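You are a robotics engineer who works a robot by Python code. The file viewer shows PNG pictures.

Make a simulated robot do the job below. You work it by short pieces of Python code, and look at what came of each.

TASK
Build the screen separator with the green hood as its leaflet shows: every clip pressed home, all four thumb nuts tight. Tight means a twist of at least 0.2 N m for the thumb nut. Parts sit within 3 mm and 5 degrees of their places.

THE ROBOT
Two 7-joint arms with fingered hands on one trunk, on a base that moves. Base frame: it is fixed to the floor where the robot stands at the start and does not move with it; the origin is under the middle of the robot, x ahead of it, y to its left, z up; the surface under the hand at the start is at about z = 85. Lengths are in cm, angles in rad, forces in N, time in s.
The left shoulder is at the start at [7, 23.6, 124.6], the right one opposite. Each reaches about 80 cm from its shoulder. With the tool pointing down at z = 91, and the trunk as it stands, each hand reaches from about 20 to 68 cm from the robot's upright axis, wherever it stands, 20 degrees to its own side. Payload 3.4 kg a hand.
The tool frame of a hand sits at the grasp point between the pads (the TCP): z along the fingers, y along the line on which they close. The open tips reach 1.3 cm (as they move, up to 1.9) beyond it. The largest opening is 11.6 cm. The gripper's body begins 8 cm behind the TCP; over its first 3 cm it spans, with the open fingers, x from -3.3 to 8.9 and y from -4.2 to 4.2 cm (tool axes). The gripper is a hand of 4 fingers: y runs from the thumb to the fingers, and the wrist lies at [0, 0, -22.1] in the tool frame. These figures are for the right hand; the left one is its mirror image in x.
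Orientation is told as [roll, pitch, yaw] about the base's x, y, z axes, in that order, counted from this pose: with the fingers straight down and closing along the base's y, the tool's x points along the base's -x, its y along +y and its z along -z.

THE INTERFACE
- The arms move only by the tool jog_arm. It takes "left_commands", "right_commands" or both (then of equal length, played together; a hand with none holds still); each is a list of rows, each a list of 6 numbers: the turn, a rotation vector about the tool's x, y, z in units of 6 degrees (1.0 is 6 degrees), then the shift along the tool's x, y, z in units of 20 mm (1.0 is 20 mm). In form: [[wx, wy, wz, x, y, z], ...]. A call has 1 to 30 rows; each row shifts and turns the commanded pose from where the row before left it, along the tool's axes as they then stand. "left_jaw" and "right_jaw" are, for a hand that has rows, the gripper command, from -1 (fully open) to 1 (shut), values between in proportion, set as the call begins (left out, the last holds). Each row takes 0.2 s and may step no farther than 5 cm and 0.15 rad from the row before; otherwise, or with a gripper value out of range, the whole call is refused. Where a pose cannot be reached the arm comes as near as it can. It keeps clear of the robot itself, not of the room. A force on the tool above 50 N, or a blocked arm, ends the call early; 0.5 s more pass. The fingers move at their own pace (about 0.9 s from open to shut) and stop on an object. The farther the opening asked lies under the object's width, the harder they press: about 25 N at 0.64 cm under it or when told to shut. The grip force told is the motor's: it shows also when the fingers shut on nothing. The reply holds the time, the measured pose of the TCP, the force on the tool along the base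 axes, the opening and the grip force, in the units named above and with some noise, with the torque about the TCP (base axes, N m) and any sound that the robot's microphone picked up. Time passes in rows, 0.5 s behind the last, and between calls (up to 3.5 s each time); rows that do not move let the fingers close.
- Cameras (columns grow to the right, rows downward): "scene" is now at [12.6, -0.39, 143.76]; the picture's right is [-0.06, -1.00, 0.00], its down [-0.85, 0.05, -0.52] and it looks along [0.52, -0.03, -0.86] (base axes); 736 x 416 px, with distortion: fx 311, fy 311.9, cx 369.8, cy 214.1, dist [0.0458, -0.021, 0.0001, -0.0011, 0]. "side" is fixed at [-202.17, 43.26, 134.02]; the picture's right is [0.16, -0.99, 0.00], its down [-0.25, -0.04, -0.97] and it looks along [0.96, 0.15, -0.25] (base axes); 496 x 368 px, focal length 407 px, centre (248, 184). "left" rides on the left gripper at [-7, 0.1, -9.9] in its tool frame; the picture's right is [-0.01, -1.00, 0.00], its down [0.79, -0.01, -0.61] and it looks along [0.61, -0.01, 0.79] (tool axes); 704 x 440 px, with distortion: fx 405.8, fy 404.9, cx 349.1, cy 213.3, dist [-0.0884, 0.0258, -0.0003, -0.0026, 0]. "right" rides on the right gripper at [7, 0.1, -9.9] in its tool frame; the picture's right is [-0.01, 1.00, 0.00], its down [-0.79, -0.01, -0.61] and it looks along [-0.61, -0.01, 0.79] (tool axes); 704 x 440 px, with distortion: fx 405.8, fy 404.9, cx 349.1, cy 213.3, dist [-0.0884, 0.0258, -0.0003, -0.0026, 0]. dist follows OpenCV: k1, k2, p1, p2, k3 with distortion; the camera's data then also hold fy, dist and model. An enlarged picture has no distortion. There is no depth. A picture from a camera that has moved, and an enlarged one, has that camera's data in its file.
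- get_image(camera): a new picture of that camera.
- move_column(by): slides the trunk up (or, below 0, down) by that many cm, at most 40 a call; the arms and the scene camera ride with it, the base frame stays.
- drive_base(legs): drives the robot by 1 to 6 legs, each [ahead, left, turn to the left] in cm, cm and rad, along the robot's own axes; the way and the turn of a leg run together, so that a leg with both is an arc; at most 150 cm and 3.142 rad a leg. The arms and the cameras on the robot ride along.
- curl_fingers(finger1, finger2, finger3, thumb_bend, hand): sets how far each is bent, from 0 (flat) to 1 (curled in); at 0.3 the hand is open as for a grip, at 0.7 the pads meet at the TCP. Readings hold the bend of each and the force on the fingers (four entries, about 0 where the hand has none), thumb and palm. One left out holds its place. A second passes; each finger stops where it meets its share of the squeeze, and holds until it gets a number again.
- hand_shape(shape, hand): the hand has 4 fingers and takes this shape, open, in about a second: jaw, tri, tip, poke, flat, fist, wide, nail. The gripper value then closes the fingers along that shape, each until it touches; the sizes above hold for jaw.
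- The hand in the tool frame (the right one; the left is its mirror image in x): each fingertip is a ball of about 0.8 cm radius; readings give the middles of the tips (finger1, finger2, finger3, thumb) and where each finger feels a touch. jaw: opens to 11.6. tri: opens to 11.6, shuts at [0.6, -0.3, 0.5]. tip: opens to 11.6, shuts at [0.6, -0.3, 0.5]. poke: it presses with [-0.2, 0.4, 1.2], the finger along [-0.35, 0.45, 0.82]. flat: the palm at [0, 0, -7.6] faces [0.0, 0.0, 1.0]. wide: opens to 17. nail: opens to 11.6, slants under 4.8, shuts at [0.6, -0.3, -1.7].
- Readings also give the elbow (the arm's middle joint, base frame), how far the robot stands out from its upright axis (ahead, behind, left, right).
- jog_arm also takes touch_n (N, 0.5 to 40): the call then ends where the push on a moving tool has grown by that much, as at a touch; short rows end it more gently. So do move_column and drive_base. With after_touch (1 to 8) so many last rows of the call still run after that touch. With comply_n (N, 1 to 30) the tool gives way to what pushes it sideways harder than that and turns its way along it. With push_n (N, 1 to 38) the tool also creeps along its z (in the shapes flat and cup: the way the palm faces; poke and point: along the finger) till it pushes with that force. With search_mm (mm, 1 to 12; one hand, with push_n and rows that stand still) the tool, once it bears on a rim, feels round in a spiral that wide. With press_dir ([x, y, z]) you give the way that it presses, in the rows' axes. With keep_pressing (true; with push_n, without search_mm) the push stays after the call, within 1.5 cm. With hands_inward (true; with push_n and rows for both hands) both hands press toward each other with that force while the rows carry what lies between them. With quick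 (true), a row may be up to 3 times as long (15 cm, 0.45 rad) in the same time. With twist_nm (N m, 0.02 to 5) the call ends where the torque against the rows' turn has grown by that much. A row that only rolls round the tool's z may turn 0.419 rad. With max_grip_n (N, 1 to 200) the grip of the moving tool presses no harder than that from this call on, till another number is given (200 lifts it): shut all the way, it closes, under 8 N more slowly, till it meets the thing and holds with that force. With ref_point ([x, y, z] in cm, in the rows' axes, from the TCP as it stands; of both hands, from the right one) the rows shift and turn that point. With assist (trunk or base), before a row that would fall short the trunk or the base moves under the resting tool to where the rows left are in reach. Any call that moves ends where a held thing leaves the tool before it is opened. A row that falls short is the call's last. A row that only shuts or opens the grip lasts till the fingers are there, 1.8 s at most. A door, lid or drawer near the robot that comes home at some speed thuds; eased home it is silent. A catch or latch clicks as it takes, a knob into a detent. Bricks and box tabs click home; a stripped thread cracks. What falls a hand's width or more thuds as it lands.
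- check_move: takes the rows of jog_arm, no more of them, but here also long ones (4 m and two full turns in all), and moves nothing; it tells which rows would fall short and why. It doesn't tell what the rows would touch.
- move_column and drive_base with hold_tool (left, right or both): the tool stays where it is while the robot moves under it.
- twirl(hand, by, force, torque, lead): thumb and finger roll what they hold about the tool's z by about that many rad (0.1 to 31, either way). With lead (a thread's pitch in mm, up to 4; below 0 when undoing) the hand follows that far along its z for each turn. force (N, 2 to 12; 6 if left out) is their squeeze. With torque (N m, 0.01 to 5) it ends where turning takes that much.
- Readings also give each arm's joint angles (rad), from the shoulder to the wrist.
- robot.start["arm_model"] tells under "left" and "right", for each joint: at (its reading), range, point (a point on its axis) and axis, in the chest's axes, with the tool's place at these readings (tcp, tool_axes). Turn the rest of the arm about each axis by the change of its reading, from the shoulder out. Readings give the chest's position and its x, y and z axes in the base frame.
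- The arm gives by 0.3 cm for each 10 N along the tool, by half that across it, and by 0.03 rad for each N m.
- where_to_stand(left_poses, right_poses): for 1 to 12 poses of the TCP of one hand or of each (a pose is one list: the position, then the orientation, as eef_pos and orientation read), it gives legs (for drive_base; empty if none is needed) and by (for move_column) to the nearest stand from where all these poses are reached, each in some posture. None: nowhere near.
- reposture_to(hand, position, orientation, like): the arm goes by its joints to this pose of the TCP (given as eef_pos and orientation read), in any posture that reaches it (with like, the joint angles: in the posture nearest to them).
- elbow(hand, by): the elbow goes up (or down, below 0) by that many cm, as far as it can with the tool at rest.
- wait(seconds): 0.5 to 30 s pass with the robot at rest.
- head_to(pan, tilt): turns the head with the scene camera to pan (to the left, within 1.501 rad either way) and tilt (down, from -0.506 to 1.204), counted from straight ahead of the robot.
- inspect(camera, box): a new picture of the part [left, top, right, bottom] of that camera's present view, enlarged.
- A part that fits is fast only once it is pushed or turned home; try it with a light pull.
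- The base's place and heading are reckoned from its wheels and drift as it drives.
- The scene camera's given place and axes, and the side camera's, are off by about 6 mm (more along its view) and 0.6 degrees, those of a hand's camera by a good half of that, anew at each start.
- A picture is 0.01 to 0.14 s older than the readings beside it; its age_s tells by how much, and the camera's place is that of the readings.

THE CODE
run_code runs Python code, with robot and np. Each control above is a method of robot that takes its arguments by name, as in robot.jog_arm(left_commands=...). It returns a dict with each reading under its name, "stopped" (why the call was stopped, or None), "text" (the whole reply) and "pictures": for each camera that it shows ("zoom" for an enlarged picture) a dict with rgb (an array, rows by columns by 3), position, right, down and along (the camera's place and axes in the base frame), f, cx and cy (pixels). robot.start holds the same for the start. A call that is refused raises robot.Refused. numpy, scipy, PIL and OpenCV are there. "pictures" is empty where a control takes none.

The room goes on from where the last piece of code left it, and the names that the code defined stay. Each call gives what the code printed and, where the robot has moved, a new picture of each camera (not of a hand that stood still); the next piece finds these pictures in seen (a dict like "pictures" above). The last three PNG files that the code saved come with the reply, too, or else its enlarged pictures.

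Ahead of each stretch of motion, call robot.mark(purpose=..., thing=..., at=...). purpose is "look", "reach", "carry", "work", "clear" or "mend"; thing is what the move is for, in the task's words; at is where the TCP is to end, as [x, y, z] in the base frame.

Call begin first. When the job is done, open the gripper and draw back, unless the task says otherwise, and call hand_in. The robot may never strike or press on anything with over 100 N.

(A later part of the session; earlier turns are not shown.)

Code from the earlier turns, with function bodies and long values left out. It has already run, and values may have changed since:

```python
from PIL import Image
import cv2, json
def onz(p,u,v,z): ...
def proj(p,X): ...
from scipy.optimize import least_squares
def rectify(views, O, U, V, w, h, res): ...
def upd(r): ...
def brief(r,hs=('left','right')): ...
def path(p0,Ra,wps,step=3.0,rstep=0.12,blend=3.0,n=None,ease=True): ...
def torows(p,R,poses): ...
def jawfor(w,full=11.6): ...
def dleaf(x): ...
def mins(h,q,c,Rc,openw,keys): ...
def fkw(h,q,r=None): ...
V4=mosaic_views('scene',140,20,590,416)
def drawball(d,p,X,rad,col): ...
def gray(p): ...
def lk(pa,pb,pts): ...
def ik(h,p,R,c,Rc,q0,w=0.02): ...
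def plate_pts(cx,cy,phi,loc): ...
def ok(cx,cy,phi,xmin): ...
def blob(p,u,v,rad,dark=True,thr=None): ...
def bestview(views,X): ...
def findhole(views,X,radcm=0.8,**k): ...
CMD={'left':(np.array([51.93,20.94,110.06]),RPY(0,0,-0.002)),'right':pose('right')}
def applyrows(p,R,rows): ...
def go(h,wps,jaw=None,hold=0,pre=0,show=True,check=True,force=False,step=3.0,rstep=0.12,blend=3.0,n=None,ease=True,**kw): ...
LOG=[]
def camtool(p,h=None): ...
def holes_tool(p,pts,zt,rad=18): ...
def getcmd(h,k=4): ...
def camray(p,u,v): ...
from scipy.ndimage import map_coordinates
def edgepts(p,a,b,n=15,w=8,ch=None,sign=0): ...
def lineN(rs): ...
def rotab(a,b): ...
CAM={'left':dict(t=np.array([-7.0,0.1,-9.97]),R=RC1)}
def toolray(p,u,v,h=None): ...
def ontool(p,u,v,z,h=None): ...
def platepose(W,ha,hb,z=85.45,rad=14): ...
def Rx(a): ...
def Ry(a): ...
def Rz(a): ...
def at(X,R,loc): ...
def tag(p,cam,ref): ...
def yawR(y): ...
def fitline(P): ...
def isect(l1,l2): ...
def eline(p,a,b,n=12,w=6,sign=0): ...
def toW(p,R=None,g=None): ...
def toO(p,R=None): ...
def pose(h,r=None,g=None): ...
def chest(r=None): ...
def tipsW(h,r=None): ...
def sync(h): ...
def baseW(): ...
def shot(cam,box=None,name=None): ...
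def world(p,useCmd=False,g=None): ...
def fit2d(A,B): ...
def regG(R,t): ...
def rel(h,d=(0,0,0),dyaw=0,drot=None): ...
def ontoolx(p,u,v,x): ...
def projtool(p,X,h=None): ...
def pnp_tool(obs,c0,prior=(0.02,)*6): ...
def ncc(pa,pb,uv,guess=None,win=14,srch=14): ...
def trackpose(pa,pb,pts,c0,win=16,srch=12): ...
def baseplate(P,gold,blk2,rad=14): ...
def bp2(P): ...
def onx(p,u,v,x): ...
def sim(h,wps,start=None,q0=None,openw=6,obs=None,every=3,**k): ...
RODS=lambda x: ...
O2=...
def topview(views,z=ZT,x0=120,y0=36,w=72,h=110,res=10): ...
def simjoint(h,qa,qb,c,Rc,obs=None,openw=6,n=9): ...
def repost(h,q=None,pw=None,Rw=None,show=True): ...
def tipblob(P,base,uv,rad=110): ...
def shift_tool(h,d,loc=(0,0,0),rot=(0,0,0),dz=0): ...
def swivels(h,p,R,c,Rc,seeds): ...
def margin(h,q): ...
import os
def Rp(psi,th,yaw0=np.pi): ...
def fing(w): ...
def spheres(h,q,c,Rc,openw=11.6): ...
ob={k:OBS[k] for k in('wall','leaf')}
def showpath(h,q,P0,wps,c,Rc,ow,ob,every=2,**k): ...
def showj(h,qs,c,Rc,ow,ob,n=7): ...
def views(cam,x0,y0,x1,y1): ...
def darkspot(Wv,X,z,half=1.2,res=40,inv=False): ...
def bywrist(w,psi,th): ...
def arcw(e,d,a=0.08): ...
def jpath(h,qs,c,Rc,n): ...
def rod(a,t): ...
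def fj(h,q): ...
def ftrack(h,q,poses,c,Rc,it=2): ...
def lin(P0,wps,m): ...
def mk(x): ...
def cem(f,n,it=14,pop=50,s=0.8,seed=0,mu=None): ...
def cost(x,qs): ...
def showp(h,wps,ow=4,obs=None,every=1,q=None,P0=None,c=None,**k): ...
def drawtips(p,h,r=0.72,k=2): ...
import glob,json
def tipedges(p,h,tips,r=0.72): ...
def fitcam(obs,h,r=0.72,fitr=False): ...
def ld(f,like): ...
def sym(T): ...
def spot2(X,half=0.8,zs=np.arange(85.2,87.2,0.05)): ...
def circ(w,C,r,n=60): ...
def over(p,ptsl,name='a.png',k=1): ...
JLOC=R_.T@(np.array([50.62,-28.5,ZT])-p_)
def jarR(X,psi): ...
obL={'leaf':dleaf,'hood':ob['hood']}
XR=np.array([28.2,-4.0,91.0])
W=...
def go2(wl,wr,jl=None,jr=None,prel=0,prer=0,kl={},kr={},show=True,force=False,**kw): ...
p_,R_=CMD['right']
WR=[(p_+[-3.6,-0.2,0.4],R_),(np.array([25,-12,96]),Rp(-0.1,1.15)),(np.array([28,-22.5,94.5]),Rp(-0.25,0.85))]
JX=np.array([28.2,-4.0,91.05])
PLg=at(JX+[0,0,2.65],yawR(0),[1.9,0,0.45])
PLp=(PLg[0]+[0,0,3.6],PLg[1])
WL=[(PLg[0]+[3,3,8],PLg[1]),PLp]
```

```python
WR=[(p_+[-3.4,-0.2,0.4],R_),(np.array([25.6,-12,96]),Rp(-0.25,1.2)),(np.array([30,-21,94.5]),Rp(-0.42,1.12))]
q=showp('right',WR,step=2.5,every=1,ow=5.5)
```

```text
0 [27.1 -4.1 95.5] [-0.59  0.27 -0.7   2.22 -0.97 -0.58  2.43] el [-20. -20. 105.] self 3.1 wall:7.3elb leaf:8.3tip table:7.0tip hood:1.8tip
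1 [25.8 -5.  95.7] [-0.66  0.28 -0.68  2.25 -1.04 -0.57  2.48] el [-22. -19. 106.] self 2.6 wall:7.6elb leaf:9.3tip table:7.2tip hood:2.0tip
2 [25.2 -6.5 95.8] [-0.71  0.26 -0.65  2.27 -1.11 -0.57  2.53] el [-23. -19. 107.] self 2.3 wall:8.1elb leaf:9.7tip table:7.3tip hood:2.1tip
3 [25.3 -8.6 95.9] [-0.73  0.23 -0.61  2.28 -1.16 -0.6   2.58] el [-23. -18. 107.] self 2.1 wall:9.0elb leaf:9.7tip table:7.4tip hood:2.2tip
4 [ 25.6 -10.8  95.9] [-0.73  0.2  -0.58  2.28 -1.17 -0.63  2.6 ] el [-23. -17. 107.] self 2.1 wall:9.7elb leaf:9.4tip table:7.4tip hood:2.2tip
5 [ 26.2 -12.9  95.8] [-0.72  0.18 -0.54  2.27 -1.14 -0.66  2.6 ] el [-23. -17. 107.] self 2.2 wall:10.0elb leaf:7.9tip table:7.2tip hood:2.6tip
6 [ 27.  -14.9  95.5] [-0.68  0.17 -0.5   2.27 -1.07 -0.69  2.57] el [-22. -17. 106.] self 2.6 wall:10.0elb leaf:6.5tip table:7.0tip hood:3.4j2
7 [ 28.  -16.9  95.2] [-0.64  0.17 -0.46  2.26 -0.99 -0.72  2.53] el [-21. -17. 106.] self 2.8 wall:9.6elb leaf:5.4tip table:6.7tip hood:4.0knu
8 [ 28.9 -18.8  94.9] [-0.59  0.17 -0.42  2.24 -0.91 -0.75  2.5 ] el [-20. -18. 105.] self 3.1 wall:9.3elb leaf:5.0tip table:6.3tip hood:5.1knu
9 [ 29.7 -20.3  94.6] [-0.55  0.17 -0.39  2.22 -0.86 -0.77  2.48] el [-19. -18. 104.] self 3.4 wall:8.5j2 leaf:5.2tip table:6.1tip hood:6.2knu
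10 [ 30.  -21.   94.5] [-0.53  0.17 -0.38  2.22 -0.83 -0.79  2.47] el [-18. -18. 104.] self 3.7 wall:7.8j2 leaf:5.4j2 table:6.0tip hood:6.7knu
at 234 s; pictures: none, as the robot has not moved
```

```python
robot.mark(purpose='reach',thing='filter jar',at=[float(x) for x in PLg[0]])
r=go2(WL,WR,jl=jawfor(5.5),jr=jawfor(5.0),prel=1,prer=2,kl=dict(step=3.2),kr=dict(step=2.5))
p=shot('left');w=world(p,useCmd=True);over(p,[circ(w,JX+[0,0,3.35],1.4),circ(w,JX,1.4)],'a.png',1.5)
```

```text
t 238.4 stopped: None | base [-7.39, 7.35, -0.24] chest z 129.1
  left pos [30.1, -4.05, 97.85] ori [0.002, 0.003, -0.008] F [0.2, 0.1, -0.3] M [-0.01, 0.0, -0.03] open 5.49 grip 0.2
    q [1.14, 0.237, -1.412, 1.719, -1.976, 1.677, 0.093] elbow [30.51, 26.11, 117.98] ff [0.0, 0.0, 0.1, 0.1, 0.0, 0.0]
  right pos [29.73, -21.0, 94.58] ori [0.003, 1.12, 2.717] F [0.4, 0.0, -0.4] M [0.01, 0.01, -0.03] open 4.97 grip 0.1
    q [-0.55, 0.171, -0.375, 2.229, -0.841, -0.782, 2.468] elbow [-18.4, -17.35, 104.49] ff [0.0, 0.0, 0.0, 0.0, 0.0, 0.0]
  >> left joints allow a turn about the tool's z of: [3.142, -3.142]
  >> right joints allow a turn about the tool's z of: [0.873, -6.283]
  >> stops so far: 3
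    left cmd [30.1  -4.   97.75] meas-cmd [-0.03 -0.16  0.1 ]
    right cmd [ 30.  -21.   94.5] meas-cmd [-0.17 -0.11  0.08]
at 238 s; pictures: scene, right, left, side, a.png
```

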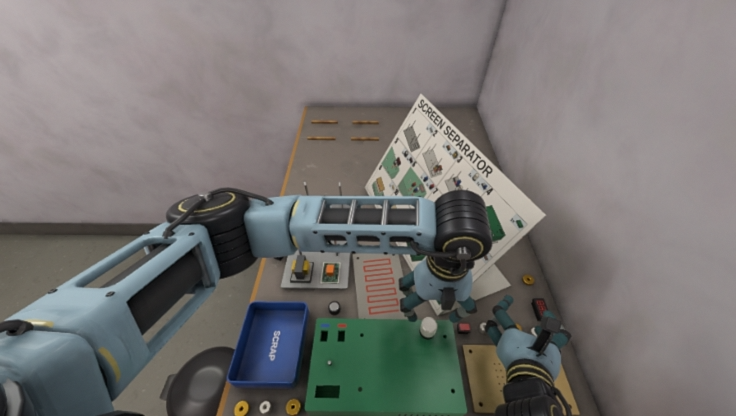

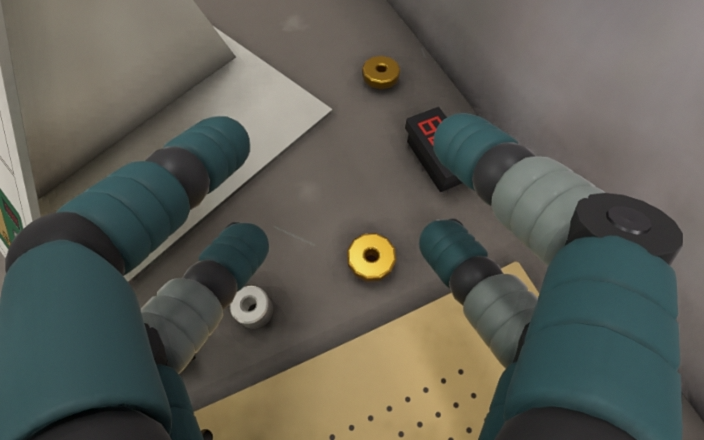

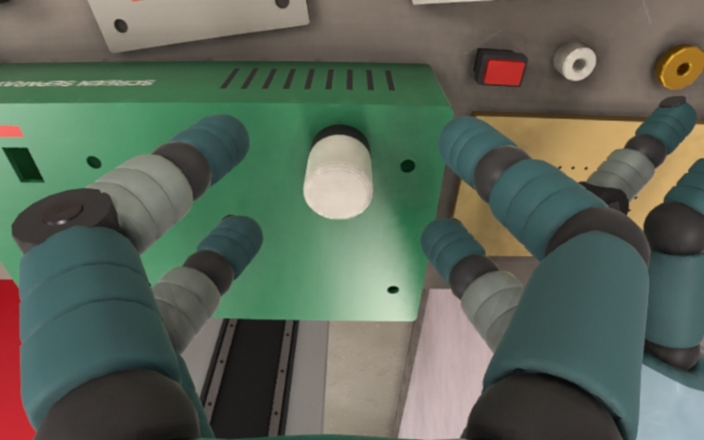

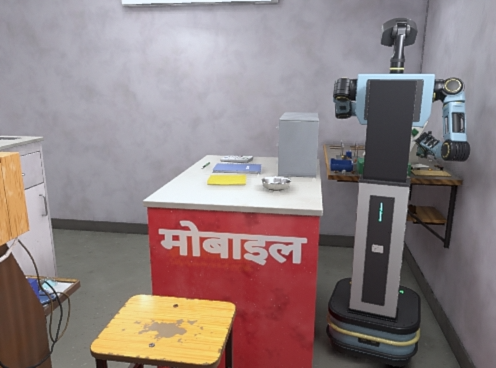

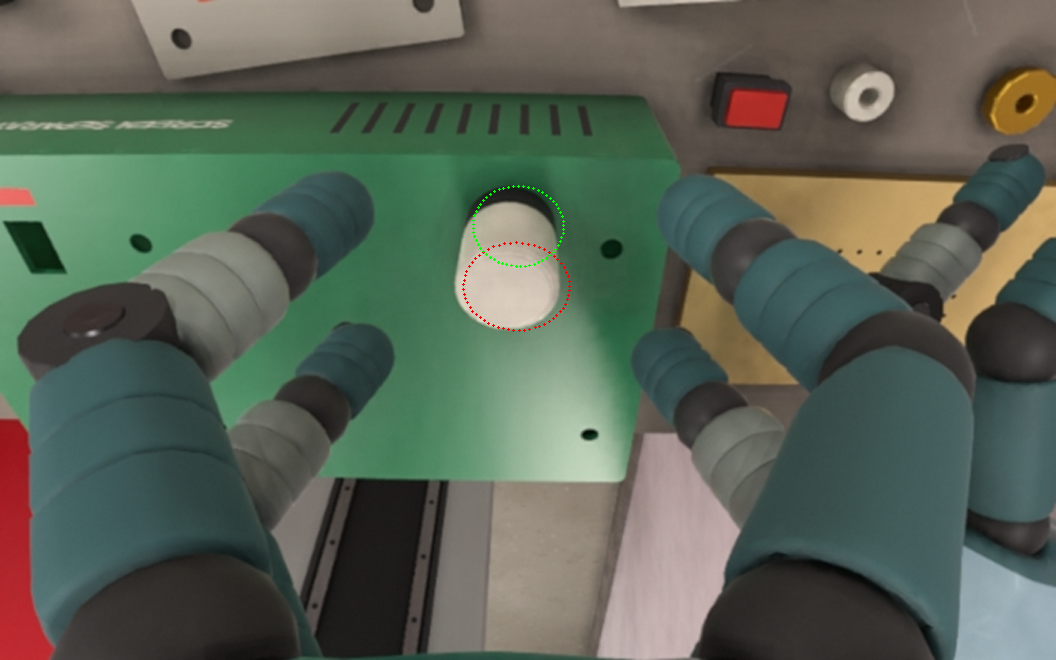

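```python
def cfit(w,model,x0,prior=None,win=(10,5,3),verbose=False):
    """model(x)-> list of 3D polylines (world or tool frame of w); fits edges along normals. w may be a list of pictures, then model gives a list for each"""
    ws=w if isinstance(w,list) else [w];mod=model if isinstance(w,list) else (lambda x:[model(x)])
    ims=[cv2.GaussianBlur(np.asarray(a['rgb']).astype(np.float32),(0,0),1.0) for a in ws];x=np.array(x0,float);x0=x.copy()
    pr=np.array(prior if prior is not None else [10.]*len(x))
    for wd in win:
        T=[];N=[];OKs=[]
        for a,im,Ls in zip(ws,ims,mod(x)):
            for L in Ls:
                uv=proj(a,L);t=np.gradient(uv,axis=0);t/=np.linalg.norm(t,axis=1)[:,None]+1e-9;n=np.c_[-t[:,1],t[:,0]];s=np.arange(-wd,wd+.01,.25)
                P=uv[:,None,:]+s[None,:,None]*n[:,None,:]
                v=sum(np.stack([map_coordinates(im[...,k],[P[...,1]+o*t[:,1:2],P[...,0]+o*t[:,0:1]],order=1,mode='nearest') for k in range(3)],-1) for o in(-1.5,0,1.5))/3
                g=np.linalg.norm(np.gradient(v,axis=1),axis=2)*4;i=(g*np.exp(-0.5*(s/wd)**2)).argmax(1);gm=g[np.arange(len(i)),i]
                ww=np.maximum(g-0.6*gm[:,None],0)*(np.abs(s[None]-s[i][:,None])<2);d=(ww*s).sum(1)/np.maximum(ww.sum(1),1e-9)
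                H,Wd=im.shape[:2];T.append(uv+d[:,None]*n);N.append(n);OKs.append((gm>1.5)&(uv[:,0]>1)&(uv[:,0]<Wd-2)&(uv[:,1]>1)&(uv[:,1]<H-2))
        T=np.vstack(T);N=np.vstack(N);ok=np.concatenate(OKs)
        def f(x):
            uv=np.vstack([proj(a,L) for a,Ls in zip(ws,mod(x)) for L in Ls]);return np.r_[((uv-T)*N).sum(1)[ok],(x-x0)/pr]
        s_=least_squares(f,x,loss='soft_l1',f_scale=0.7);x=s_.x
    return x,round(float(np.median(np.abs(s_.fun[:-len(x)]))),2),int(ok.sum())
def arc(C,r,a0=0,a1=360,n=24,R=None):
    t=np.radians(np.linspace(a0,a1,n));P=r*np.c_[np.cos(t),np.sin(t),0*t]
    return np.array(C,float)+(P if R is None else P@R.T)
def seg(a,b,n=10): return np.linspace(np.array(a,float),np.array(b,float),n)
def toolpic(p,h=None):
    c=CAM[h or p['cam']];q=dict(p);q['position']=c['t'];q['right'],q['down'],q['along']=c['R'].T;return q
def sides(w,C,r,z0,z1,n=8):
    d=np.array(C[:2])-np.array(w['position'][:2]);D=np.linalg.norm(d);a=np.arctan2(-d[1],-d[0]);b=np.arccos(r/D)
    return [seg([C[0]+r*np.cos(a+s*b),C[1]+r*np.sin(a+s*b),z0],[C[0]+r*np.cos(a+s*b),C[1]+r*np.sin(a+s*b),z1],n) for s in(1,-1)]
p=shot('left',[260,110,420,230]);w=world(p,useCmd=True)
mod=lambda x:[arc([x[0],x[1],x[2]],x[3],-60,60),arc([x[0],x[1],x[2]+x[4]],x[3]-0.15,120,240)]+sides(w,x,x[3],x[2]+1.1,x[2]+3.1)
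x,e,n=cfit(w,mod,[28.2,-3.78,91.05,1.4,3.5],prior=[5,5,0.01,0.05,0.1]);print(x,e,n)
over(p,[proj(w,L) for L in mod(x)],'a.png',1.3)
```

```text
[28.19 -3.77 91.05  1.39  3.54] 0.21 64
at 238 s; pictures: a.png
```

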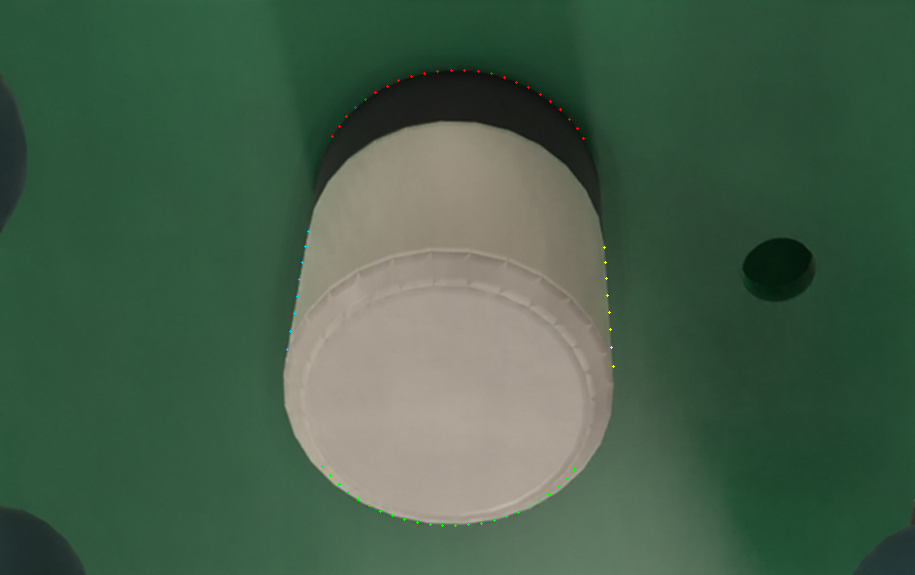

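```python
JX=np.array([28.19,-3.77,91.05]);PLg=at(JX+[0,0,2.55],yawR(0),[1.9,0.02,0.45])
r=go('left',[(PLg[0]+[0,0,1.8],PLg[1]),PLg],step=1.2,blend=1)
p=shot('left',[260,160,420,280]);w=world(p,useCmd=True);x,e,n=cfit(w,mod,[*JX,1.39,3.54],prior=[5,5,0.01,0.01,0.01]);print(x,e,n)
loc=CMD['left'][1].T@(np.r_[x[:2],93.6]-CMD['left'][0]);print('jar in tool',loc)
assert abs(loc[0]-1.9)<0.22 and abs(loc[1])<0.3
r=upd(robot.curl_fingers(finger2=0.75,finger3=0.75,hand='left'));brief(r,('left',));print(r['left_fingertips'])
p=shot('left',[260,160,420,280]);w=world(p,useCmd=True);x,e,n=cfit(w,mod,x,prior=[5,5,0.01,0.01,0.01]);print(x,e,n)
over(p,[proj(w,L) for L in mod(x)],'a.png',1.3)
```

```text
t 240.5 stopped: None | base [-7.39, 7.34, -0.24] chest z 129.1
  left pos [30.02, -3.62, 94.04] ori [0.002, 0.003, -0.008] F [0.7, -0.2, -0.3] M [0.02, 0.02, -0.01] open 5.49 grip 0.0
    q [1.089, 0.25, -1.466, 1.689, -2.033, 1.602, 0.073] elbow [29.85, 26.91, 116.78] ff [0.0, 0.0, 0.1, 0.0, 0.0, 0.1]
  >> left joints allow a turn about the tool's z of: [3.142, -3.316]
  >> stops so far: 3
    cmd [30.09 -3.79 94.05] meas-cmd [-0.11  0.06 -0.01] [ 0.11  0.17 -0.01]
[28.28 -3.88 91.05  1.35  3.54] 0.64 51
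jar in tool [ 1.81 -0.09  0.45]
t 241.8 stopped: None | base [-7.39, 7.34, -0.24] chest z 129.1
  left pos [30.0, -3.62, 94.04] ori [0.002, 0.004, -0.008] F [-0.8, -0.9, -0.6] M [0.01, 0.03, -0.03] open 5.56 grip 2.5
    q [1.089, 0.25, -1.466, 1.688, -2.032, 1.602, 0.073] elbow [29.85, 26.91, 116.78] ff [0.1, 2.6, 2.6, 0.1, 0.0, 0.0]
  >> left_mean force: [-0.09, -0.07, 0.03]
  >> left_touch: [-, [1.92, 1.31, 0.36], [1.88, -1.41, 0.44], -]
  >> right_mean force: [-0.09, -0.02, -0.09]
  >> stops so far: 3
[[-1.93, 3.53, 0.43], [1.87, 2.01, 0.41], [1.88, -2.06, 0.37], [-1.87, -3.57, 0.54]]
[28.28 -3.84 91.05  1.38  3.54] 0.44 50
at 242 s; pictures: scene, left, side, a.png
```

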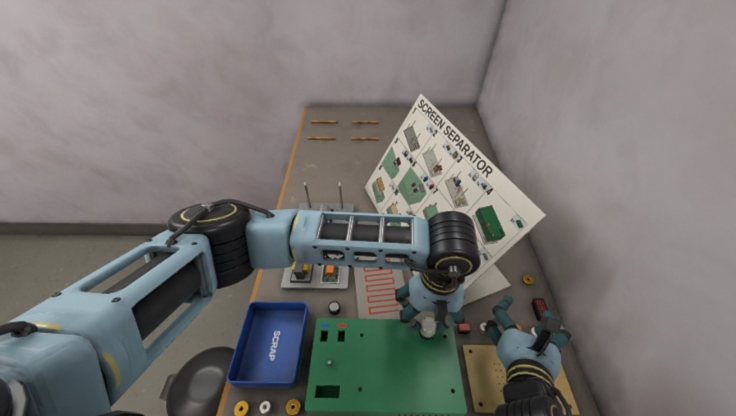

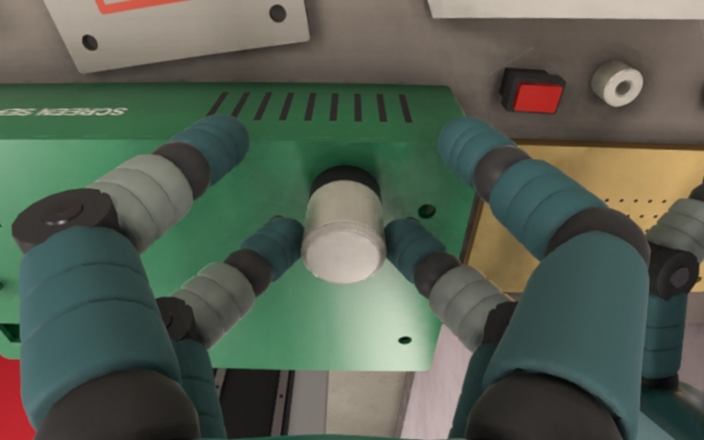

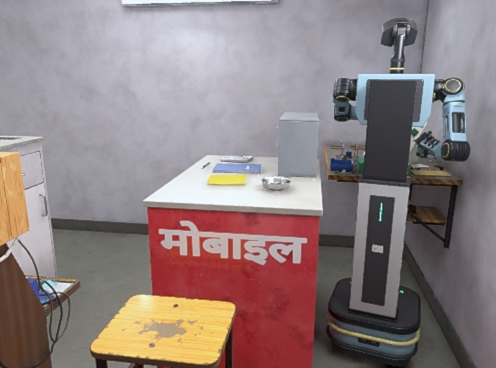

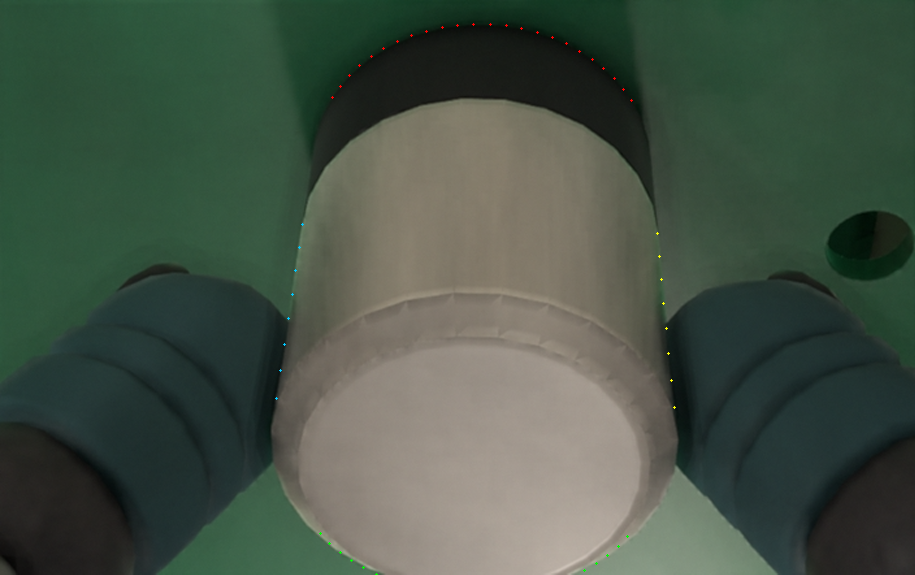

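```python
JL=np.array([1.84,-0.05,3.0])
def jarL(X): return at(X,yawR(0),JL)
PIN=np.array([52.03,19.33])
W=[jarL([29,-3,95.5]),jarL([47,14.5,98.2]),jarL([*PIN,97.3]),jarL([*PIN,90.4])]
obL={'leaf':dleaf,'hood':ob['hood'],'rods':O2['rods']}
showp('left',W,obs=obL,step=3.2,every=2,ow=(5.5,2.8),blend=2)
robot.mark(purpose='carry',thing='filter jar',at=[float(x) for x in jarL([*PIN,85.82])[0]])
r=go('left',W,step=3.2,blend=2,max_grip_n=30)
p=shot('left',[230,20,460,290],'a.png')
```

```text
0 [30.4 -3.5 95.6] [ 1.11  0.26 -1.45  1.7  -2.01  1.62  0.06] el [ 30.  27. 117.] self 15.3 leaf:5.2tip hood:3.4tip rods:20.2knu
2 [33.  -0.9 98.8] [ 1.16  0.36 -1.38  1.75 -1.94  1.67 -0.  ] el [ 30.  29. 119.] self 16.8 leaf:7.8tip hood:6.6tip rods:17.4j2
4 [37.3  3.3 99.5] [ 1.18  0.49 -1.35  1.73 -1.91  1.66 -0.14] el [ 30.  33. 120.] self 18.3 leaf:10.0tip hood:8.6tip rods:11.8tip
6 [ 41.5   7.4 100.1] [ 1.2   0.59 -1.32  1.68 -1.87  1.64 -0.3 ] el [ 30.  36. 121.] self 19.5 leaf:12.2tip hood:11.8tip rods:6.6tip
8 [ 45.8  11.6 100.7] [ 1.22  0.66 -1.29  1.58 -1.84  1.63 -0.46] el [ 30.  37. 122.] self 20.3 leaf:14.4tip hood:15.5tip rods:3.7tip
10 [ 50.   15.7 101. ] [ 1.24  0.7  -1.28  1.43 -1.83  1.61 -0.64] el [ 30.  38. 123.] self 20.8 leaf:16.4tip hood:19.2tip rods:4.1tip
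12 [53.7 19.2 99.4] [ 1.24  0.68 -1.28  1.24 -1.83  1.56 -0.81] el [ 30.  38. 123.] self 20.7 leaf:17.2tip hood:21.9tip rods:3.9tip
14 [53.9 19.4 94.4] [ 1.17  0.65 -1.31  1.16 -1.87  1.46 -0.85] el [ 29.  37. 121.] self 20.0 leaf:14.9tip hood:20.9tip rods:2.3j2
15 [53.9 19.4 93.4] [ 1.16  0.64 -1.31  1.14 -1.87  1.44 -0.86] el [ 29.  37. 120.] self 19.8 leaf:14.4tip hood:20.8tip rods:2.3j2
t 246.2 stopped: None | base [-7.39, 7.35, -0.24] chest z 129.03
  left pos [54.01, 19.34, 93.45] ori [0.0, 0.004, -0.008] F [-0.3, 0.7, -0.6] M [-0.02, -0.02, 0.05] open 5.56 grip 2.4
    q [1.162, 0.654, -1.316, 1.175, -1.866, 1.449, -0.838] elbow [29.83, 37.78, 120.25] ff [0.0, 2.8, 2.8, 0.0, 0.1, 0.0]
  >> left_touch: [-, [1.93, 1.26, 0.48], [1.82, -1.34, 0.35], -]
  >> left joints allow a turn about the tool's z of: [2.094, -4.189]
  >> stops so far: 3
    cmd [53.87 19.38 93.4 ] meas-cmd [-0.08  0.04  0.05] [ 0.    0.23 -0.01]
at 246 s; pictures: scene, left, side, a.png
```

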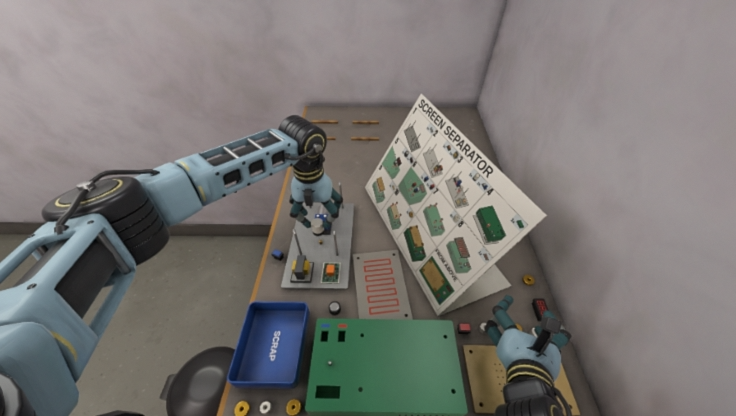

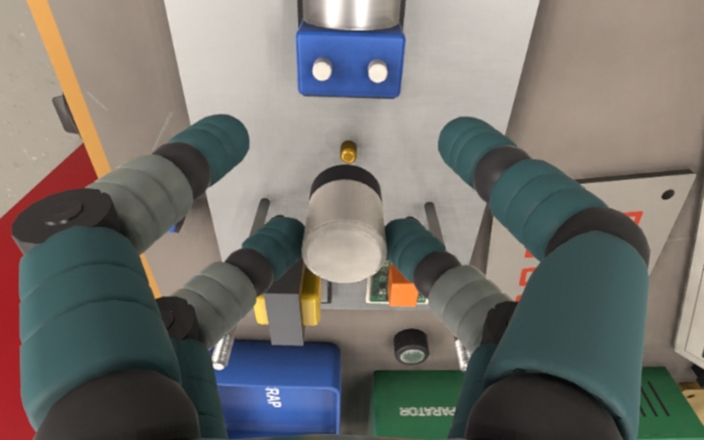

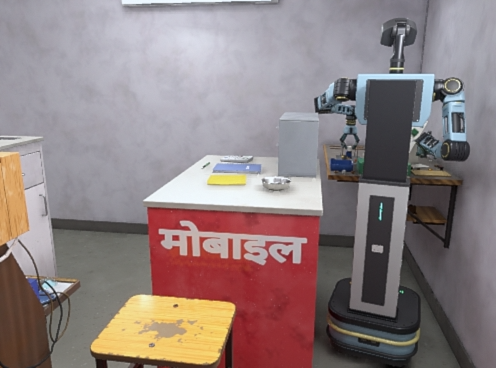

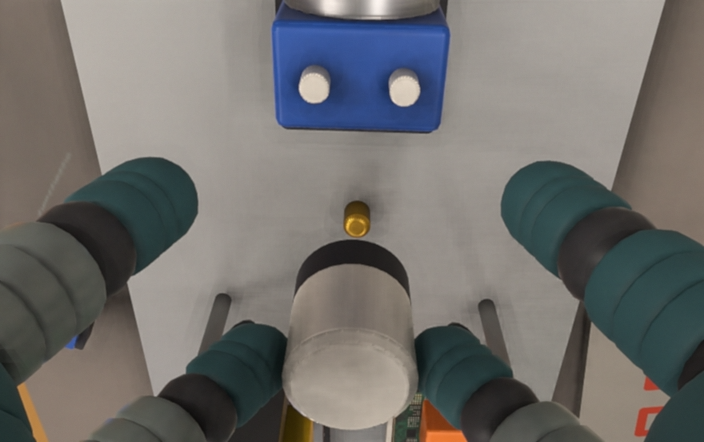

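```python
pa=shot('left',[305,125,395,215]);pb=shot('left',[245,185,305,240]);pc=shot('left',[400,185,460,240]);pj=shot('left',[260,150,430,295])
wa,wb,wc,wj=[world(p,useCmd=True) for p in(pa,pb,pc,pj)]
def modP(x):
    c,s=np.cos(x[3]),np.sin(x[3]);C=np.array([x[0],x[1],x[2]]);A=C+[-3.42*c-4.4*s,-3.42*s+4.4*c,0];B=C+[-3.42*c+4.4*s,-3.42*s-4.4*c,0]
    return [[arc(C,x[4],-60,60,12)]+sides(wa,C,x[4],x[2]+.1,x[2]+.7),[arc(A,x[5],-90,20,10)]+sides(wb,A,x[5],x[2]+.3,x[2]+1.2),[arc(B,x[5],-20,90,10)]+sides(wc,B,x[5],x[2]+.3,x[2]+1.2)]
A=onz(world(shot('left'),useCmd=True),263,202,85.82);B=onz(world(LOG[-1],useCmd=True),431,206,85.82);C=onz(world(LOG[-1],useCmd=True),349,147,85.82);print(A,B,C)
x,e,n=cfit([wa,wb,wc],modP,[C[0],C[1],85.82,-0.015,0.4,0.3],prior=[5,5,.3,.1,.1,.1],win=(16,8,4));print(x,e,n)
ims=[]
for p,w,Ls in zip((pa,pb,pc),(wa,wb,wc),modP(x)):
    over(p,[proj(w,L) for L in Ls],'t.png');ims.append(np.array(Image.open('t.png'))[:,130:570])
Image.fromarray(np.hstack(ims)).save('a.png');os.remove('t.png')
modJ=lambda x:[arc([x[0],x[1],x[2]],x[3],-60,60),arc([x[0],x[1],x[2]+x[4]],x[3]-0.15,120,240)]+sides(wj,x,x[3],x[2]+1.1,x[2]+2.1)
xj,e,n=cfit(wj,modJ,[*PIN,90.4,1.385,3.54],prior=[5,5,0.01,0.01,0.01]);print(xj,e,n)
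over(pj,[proj(wj,L) for L in modJ(xj)],'b.png')
```

```text
[48.4  23.77 85.82] [48.25 14.77 85.82] [51.74 19.2  85.82]
[51.74 19.23 85.79 -0.01  0.39  0.28] 0.28 80
[52.07 19.32 90.4   1.38  3.48] 0.24 64
at 246 s; pictures: a.png, b.png
```

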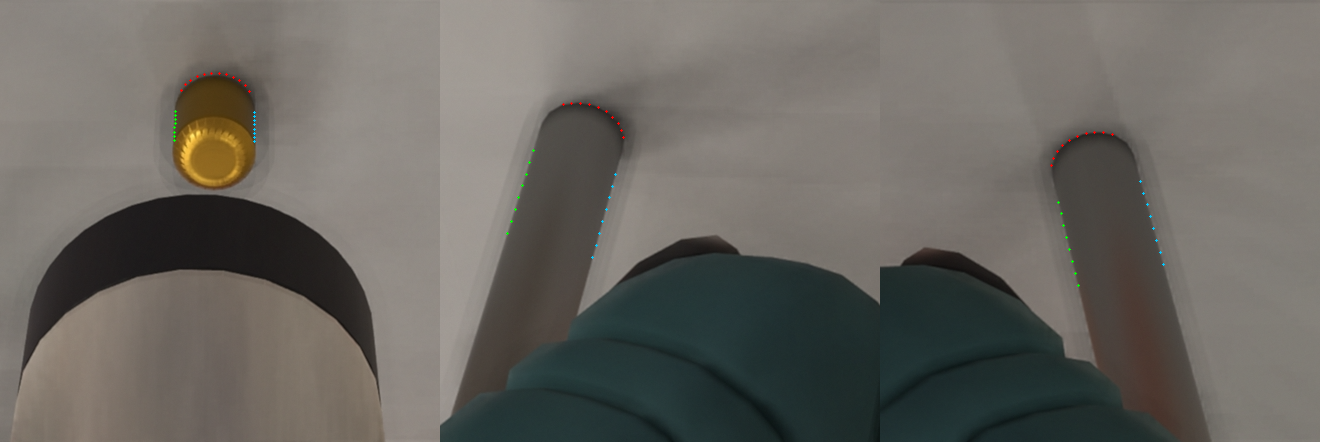

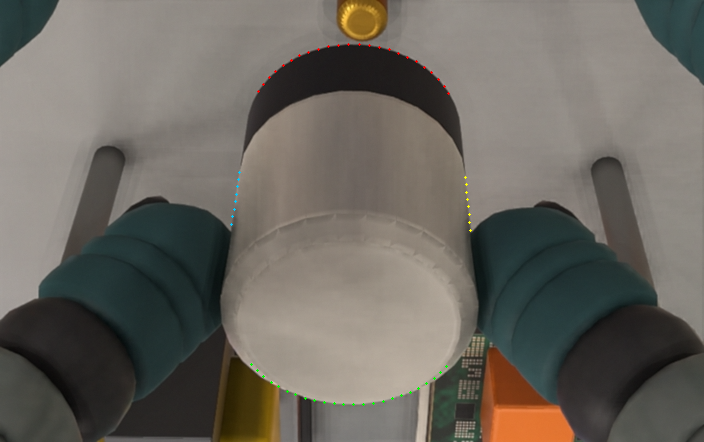

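```python
pz=shot('left',[285,20,415,105]);wz=world(pz,useCmd=True)
def modN(x): return [arc([x[0],x[1],90.65],x[4],100,260,12),arc([x[2],x[3],90.65],x[4],100,260,12)]
w0=world(LOG[-2] if False else shot('left'),useCmd=True);n1=onz(w0,322,71,90.65);n2=onz(w0,378,73,90.65)
xn,e,n=cfit(wz,modN,[n1[0],n1[1],n2[0],n2[1],0.3],prior=[5,5,5,5,.05],win=(12,6,3));print(xn,e,n)
over(pz,[proj(wz,L) for L in modN(xn)],'a.png')
JL=CMD['left'][1].T@(np.array([52.07,19.32,90.4])-CMD['left'][0]);PIN=np.array([51.74,19.23])
r=go('left',[jarL([*PIN,88.6]),jarL([*PIN,87.3])],step=1.0,blend=0.8)
p=shot('left');w=world(p,useCmd=True);uv=proj(w,[[xn[0],xn[1],90.65],[xn[2],xn[3],90.65]]);print(uv)
pz=shot('left',[270,int(uv[0,1])-45,430,int(uv[0,1])+55]);wz=world(pz,useCmd=True)
xn2,e,n=cfit(wz,modN,xn,prior=[5,5,5,5,.01],win=(16,8,3));print(xn2,xn2-xn,e,n)
over(pz,[proj(wz,L) for L in modN(xn2)],'b.png')
```

```text
[56.96 20.07 56.92 18.31  0.3 ] 0.07 24
t 247.5 stopped: None | base [-7.39, 7.35, -0.24] chest z 129.03
  left pos [53.64, 19.16, 90.51] ori [0.002, 0.004, -0.008] F [-0.4, 0.1, -0.2] M [0.02, 0.02, 0.02] open 5.56 grip 3.0
    q [1.119, 0.632, -1.333, 1.136, -1.883, 1.389, -0.843] elbow [29.71, 36.94, 119.12] ff [0.0, 2.8, 2.8, 0.0, 0.1, 0.1]
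  >> left_touch: [-, [1.87, 1.21, 0.46], [1.82, -1.35, 0.41], -]
  >> left joints allow a turn about the tool's z of: [2.094, -4.189]
  >> stops so far: 3
    cmd [53.54 19.29 90.3 ] meas-cmd [-0.12 -0.05  0.21] [ 0.11  0.23 -0.01]
[[310.03  97.99]
 [381.53 100.27]]
[57.07 20.1  57.02 18.38  0.31] [0.11 0.03 0.1  0.07 0.01] 0.86 23
at 248 s; pictures: scene, left, side, a.png, b.png
```

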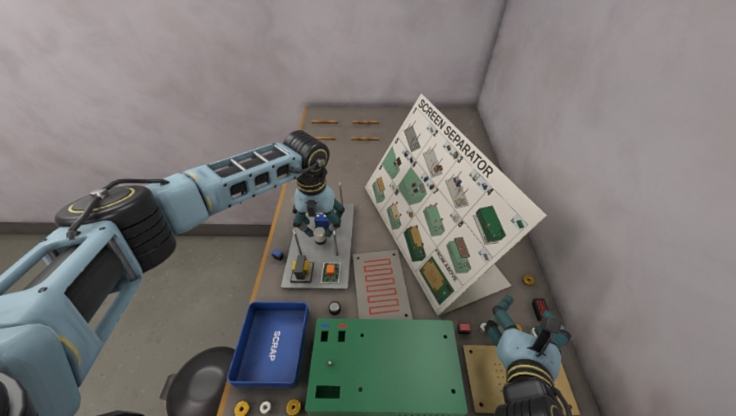

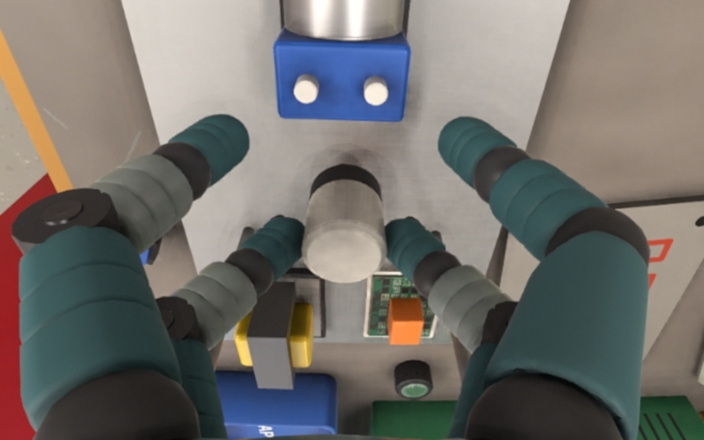

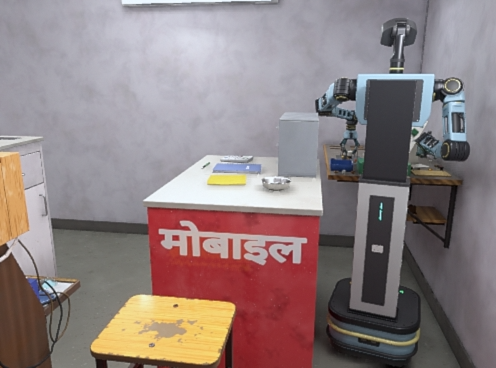

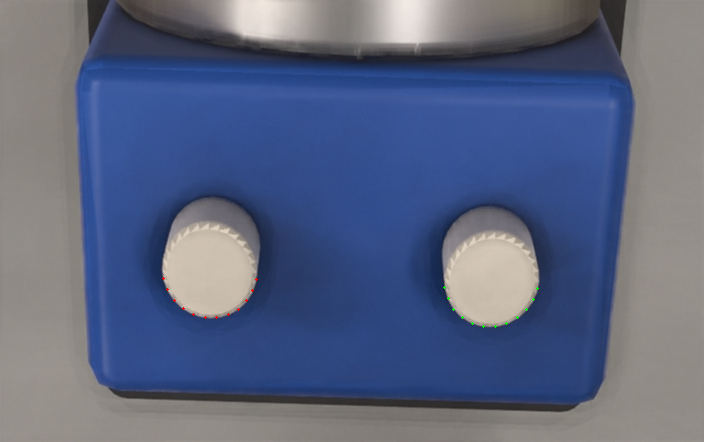

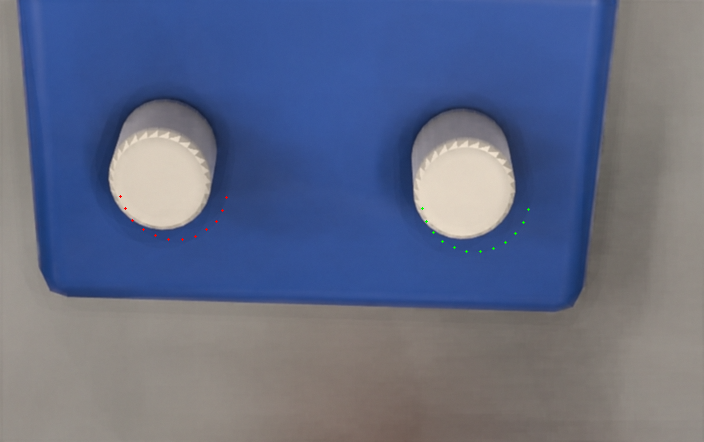

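```python
def modN2(x): return [arc([xn[0]+x[0],xn[1]+x[1],90.65+x[2]],0.3,100,260,12),arc([xn[2]+x[0],xn[3]+x[1],90.65+x[2]],0.3,100,260,12)]
xd,e,n=cfit(wz,modN2,[0.18,0.11,-0.1],prior=[5,5,1],win=(6,4,3));print(xd,e,n)
over(pz,[proj(wz,L) for L in modN2(xd)],'b.png')
```

```text
[ 0.07  0.13 -0.24] 0.22 24
at 248 s; pictures: b.png
```

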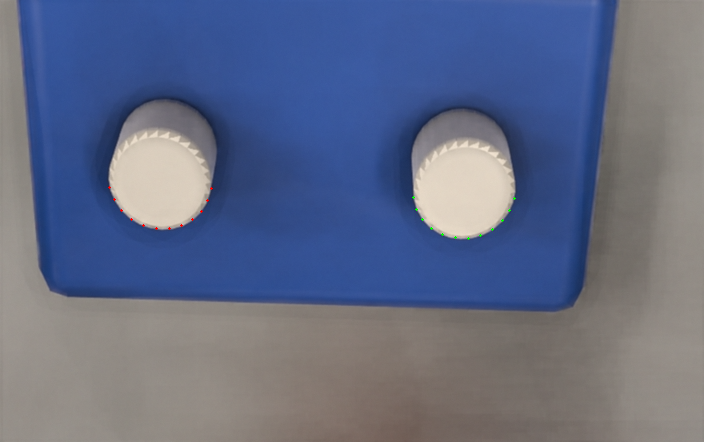

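```python
PIN=PIN+[0.06,0.11]
r=go('left',[jarL([*PIN,86.9]),jarL([*PIN,85.4])],step=0.2,ease=False,blend=0.2,touch_n=2.0)
pm,Rm=pose('left');print('jar foot',pm+Rm@JL,'cmd',CMD['left'][0]+CMD['left'][1]@JL)
p=shot('left',[260,130,430,295],'a.png');p=shot('scene',[285,195,355,265],'b.png')
```

```text
t 249.9 stopped: stopped in row 10 (left hand): the force on the tool changed by as much as was asked; the commanded pose now lies on the row's line, as far along as the tool got | base [-7.39, 7.35, -0.24] chest z 129.02
  left pos [53.79, 19.31, 89.07] ori [0.0, 0.004, -0.01] F [0.1, -0.6, -1.8] M [0.05, -0.02, -0.01] open 5.56 grip 3.2
    q [1.101, 0.611, -1.34, 1.093, -1.888, 1.36, -0.862] elbow [29.61, 36.84, 118.58] ff [0.0, 2.8, 2.5, 0.0, 0.0, 0.0]
  >> left_touch: [-, [1.86, 1.24, 0.39], [1.76, -1.43, 0.48], -]
  >> left joints allow a turn about the tool's z of: [2.094, -4.014]
  >> heard: snap
  >> stops so far: 3
  >> stopped in row 10 (left hand): the force on the tool changed by as much as was asked; the commanded pose now lies on the row's line, as far along as the tool got
jar foot [51.76 19.33 86.08] cmd [51.67 19.35 86.19]
at 250 s; pictures: scene, left, side, a.png, b.png
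```

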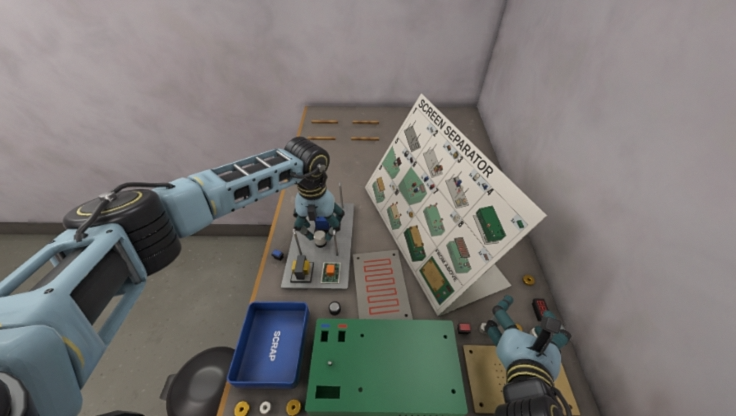

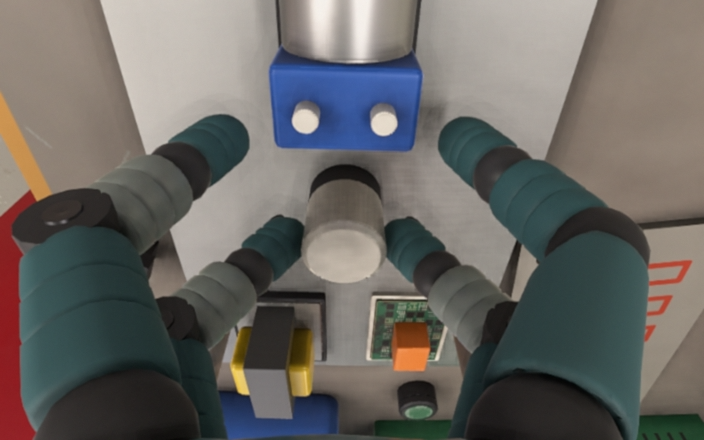

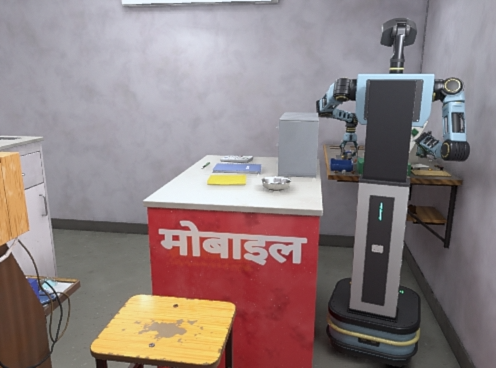

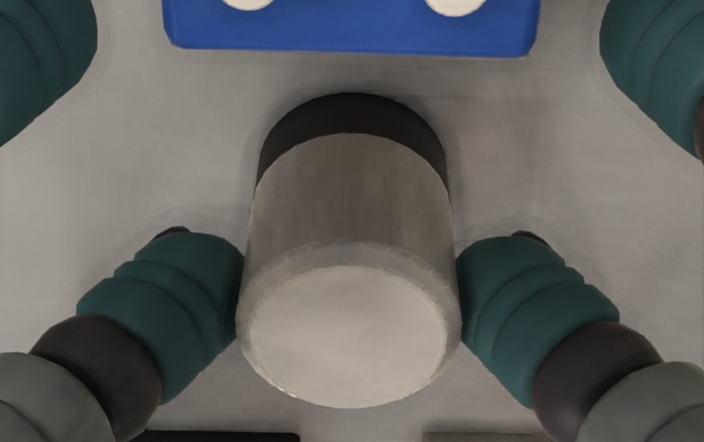

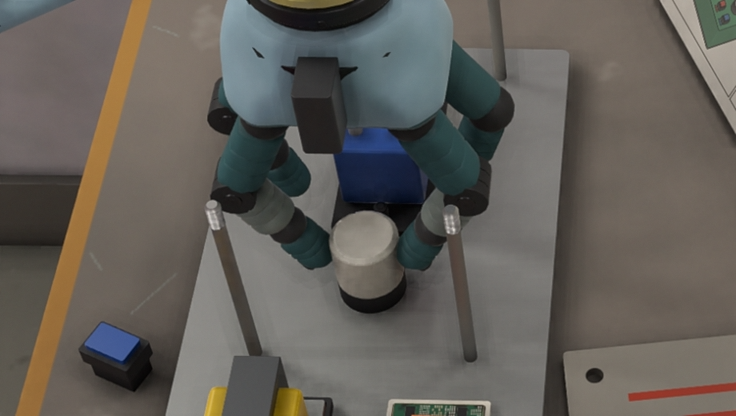

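```python
robot.mark(purpose='work',thing='filter jar',at=[float(x) for x in CMD['left'][0]])
r=go('left',[rel('left',(0,0,-0.4))],step=0.2,ease=False,hold=2)
p1=shot('scene',[300,215,345,260]);
r=go('left',[rel('left',(0,0,0.55))],step=0.25,ease=False,hold=2)
p2=shot('scene',[300,215,345,260]);Image.fromarray(np.hstack([p1['rgb'][:,150:600],p2['rgb'][:,150:600]])).save('a.png')
```

```text
t 251.0 stopped: None | base [-7.39, 7.34, -0.24] chest z 129.04
  left pos [53.78, 19.27, 89.05] ori [0.0, 0.004, -0.008] F [1.8, -0.4, 2.4] M [-0.03, -0.01, -0.01] open 5.56 grip 3.0
    q [1.1, 0.611, -1.34, 1.091, -1.888, 1.356, -0.864] elbow [29.61, 36.84, 118.58] ff [0.0, 3.3, 3.3, 0.1, 0.1, 0.0]
  >> left_mean force: [1.69, 0.21, 2.99]
  >> left_touch: [-, [1.9, 1.26, 0.41], [1.75, -1.44, 0.45], -]
  >> right_mean force: [0.22, 0.27, 0.02]
  >> left joints allow a turn about the tool's z of: [2.094, -4.014]
  >> stops so far: 3
    cmd [53.48 19.4  88.78] meas-cmd [ 0.08 -0.05  0.27] [-0.21 -0.03 -0.06]
t 252.3 stopped: None | base [-7.39, 7.35, -0.24] chest z 129.05
  left pos [53.7, 19.29, 89.19] ori [0.0, 0.003, -0.01] F [0.0, -1.1, -1.4] M [0.0, -0.04, -0.03] open 5.56 grip 2.9
    q [1.101, 0.616, -1.34, 1.103, -1.89, 1.36, -0.857] elbow [29.45, 36.32, 118.58] ff [0.0, 2.7, 2.6, 0.1, 0.1, 0.0]
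  >> left_mean force: [1.89, 0.83, -2.23]
  >> left_touch: [-, [1.98, 1.35, 0.36], [1.8, -1.39, 0.42], -]
  >> right_mean force: [-0.09, 0.43, -0.32]
  >> left joints allow a turn about the tool's z of: [2.094, -4.014]
  >> stops so far: 3
    cmd [53.48 19.4  89.33] meas-cmd [-0.   -0.03 -0.14] [-0.21 -0.08 -0.17]
at 252 s; pictures: scene, side, a.png
```

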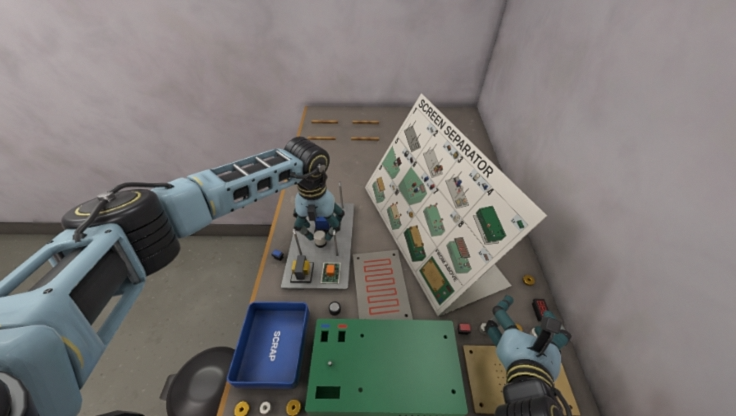

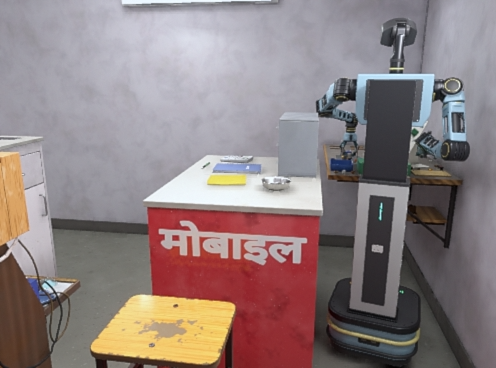

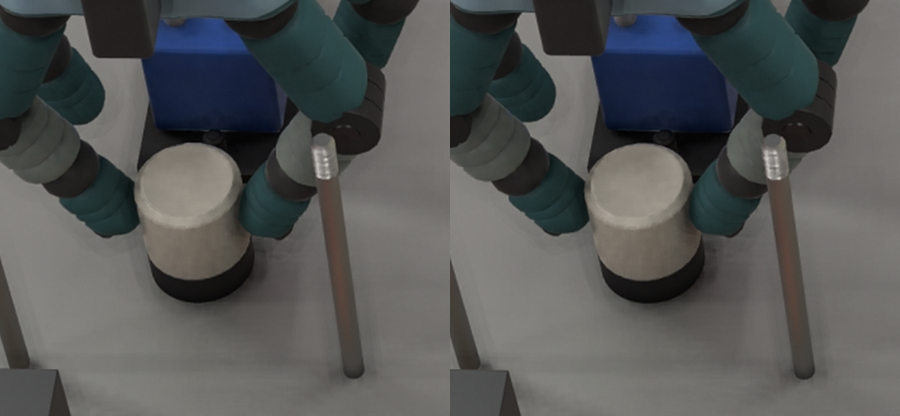

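```python
im=rectify(V4,[33,19,91.0],[0,-1,0],[-1,0,0],31,20,40);im=np.ascontiguousarray(im)
for k in range(0,31,1): cv2.line(im,(k*40,0),(k*40,12 if (19-k)%5 else 30),(255,255,0),1)
for k in range(0,20,1): cv2.line(im,(0,k*40),(12 if (33-k)%5 else 30,k*40),(0,255,255),1)
Image.fromarray(im).save('a.png')
g=im.astype(float);gr=g[...,1]-(g[...,0]+g[...,2])/2
m=(gr>12);ys=np.where(m[300:500].mean(0)>.5)[0];xs=np.where(m[:,500:700].mean(1)>.5)[0];print('y',19-ys[0]/40,19-(ys[-1]+1)/40,'x',33-xs[0]/40,33-(xs[-1]+1)/40)
print(sorted(glob.glob('pics/*_left.png'))[:60])
```

```text
y 16.65 -9.375 x 30.575 15.350000000000001
['pics/000_left.png', 'pics/001_left.png', 'pics/018_left.png', 'pics/026_left.png', 'pics/053_left.png', 'pics/056_left.png', 'pics/059_left.png', 'pics/078_left.png', 'pics/098_left.png', 'pics/103_left.png', 'pics/140_left.png', 'pics/145_left.png', 'pics/146_left.png', 'pics/147_left.png', 'pics/148_left.png', 'pics/149_left.png', 'pics/153_left.png', 'pics/157_left.png', 'pics/158_left.png', 'pics/165_left.png', 'pics/166_left.png', 'pics/173_left.png', 'pics/176_left.png', 'pics/177_left.png', 'pics/183_left.png', 'pics/189_left.png', 'pics/194_left.png', 'pics/195_left.png', 'pics/198_left.png', 'pics/199_left.png', 'pics/205_left.png', 'pics/207_left.png', 'pics/208_left.png', 'pics/217_left.png', 'pics/220_left.png', 'pics/227_left.png', 'pics/228_left.png', 'pics/231_left.png', 'pics/234_left.png', 'pics/235_left.png', 'pics/238_left.png', 'pics/239_left.png', 'pics/242_left.png', 'pics/243_left.png', 'pics/247_left.png', 'pics/248_left.png', 'pics/254_left.png', 'pics/255_left.png', 'pics/258_left.png', 'pics/261_left.png', 'pics/265_left.png', 'pics/266_left.png', 'pics/272_left.png', 'pics/274_left.png', 'pics/277_left.png', 'pics/279_left.png',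 'pics/285_left.png', 'pics/293_left.png', 'pics/301_left.png', 'pics/302_left.png']
at 252 s; pictures: a.png
```

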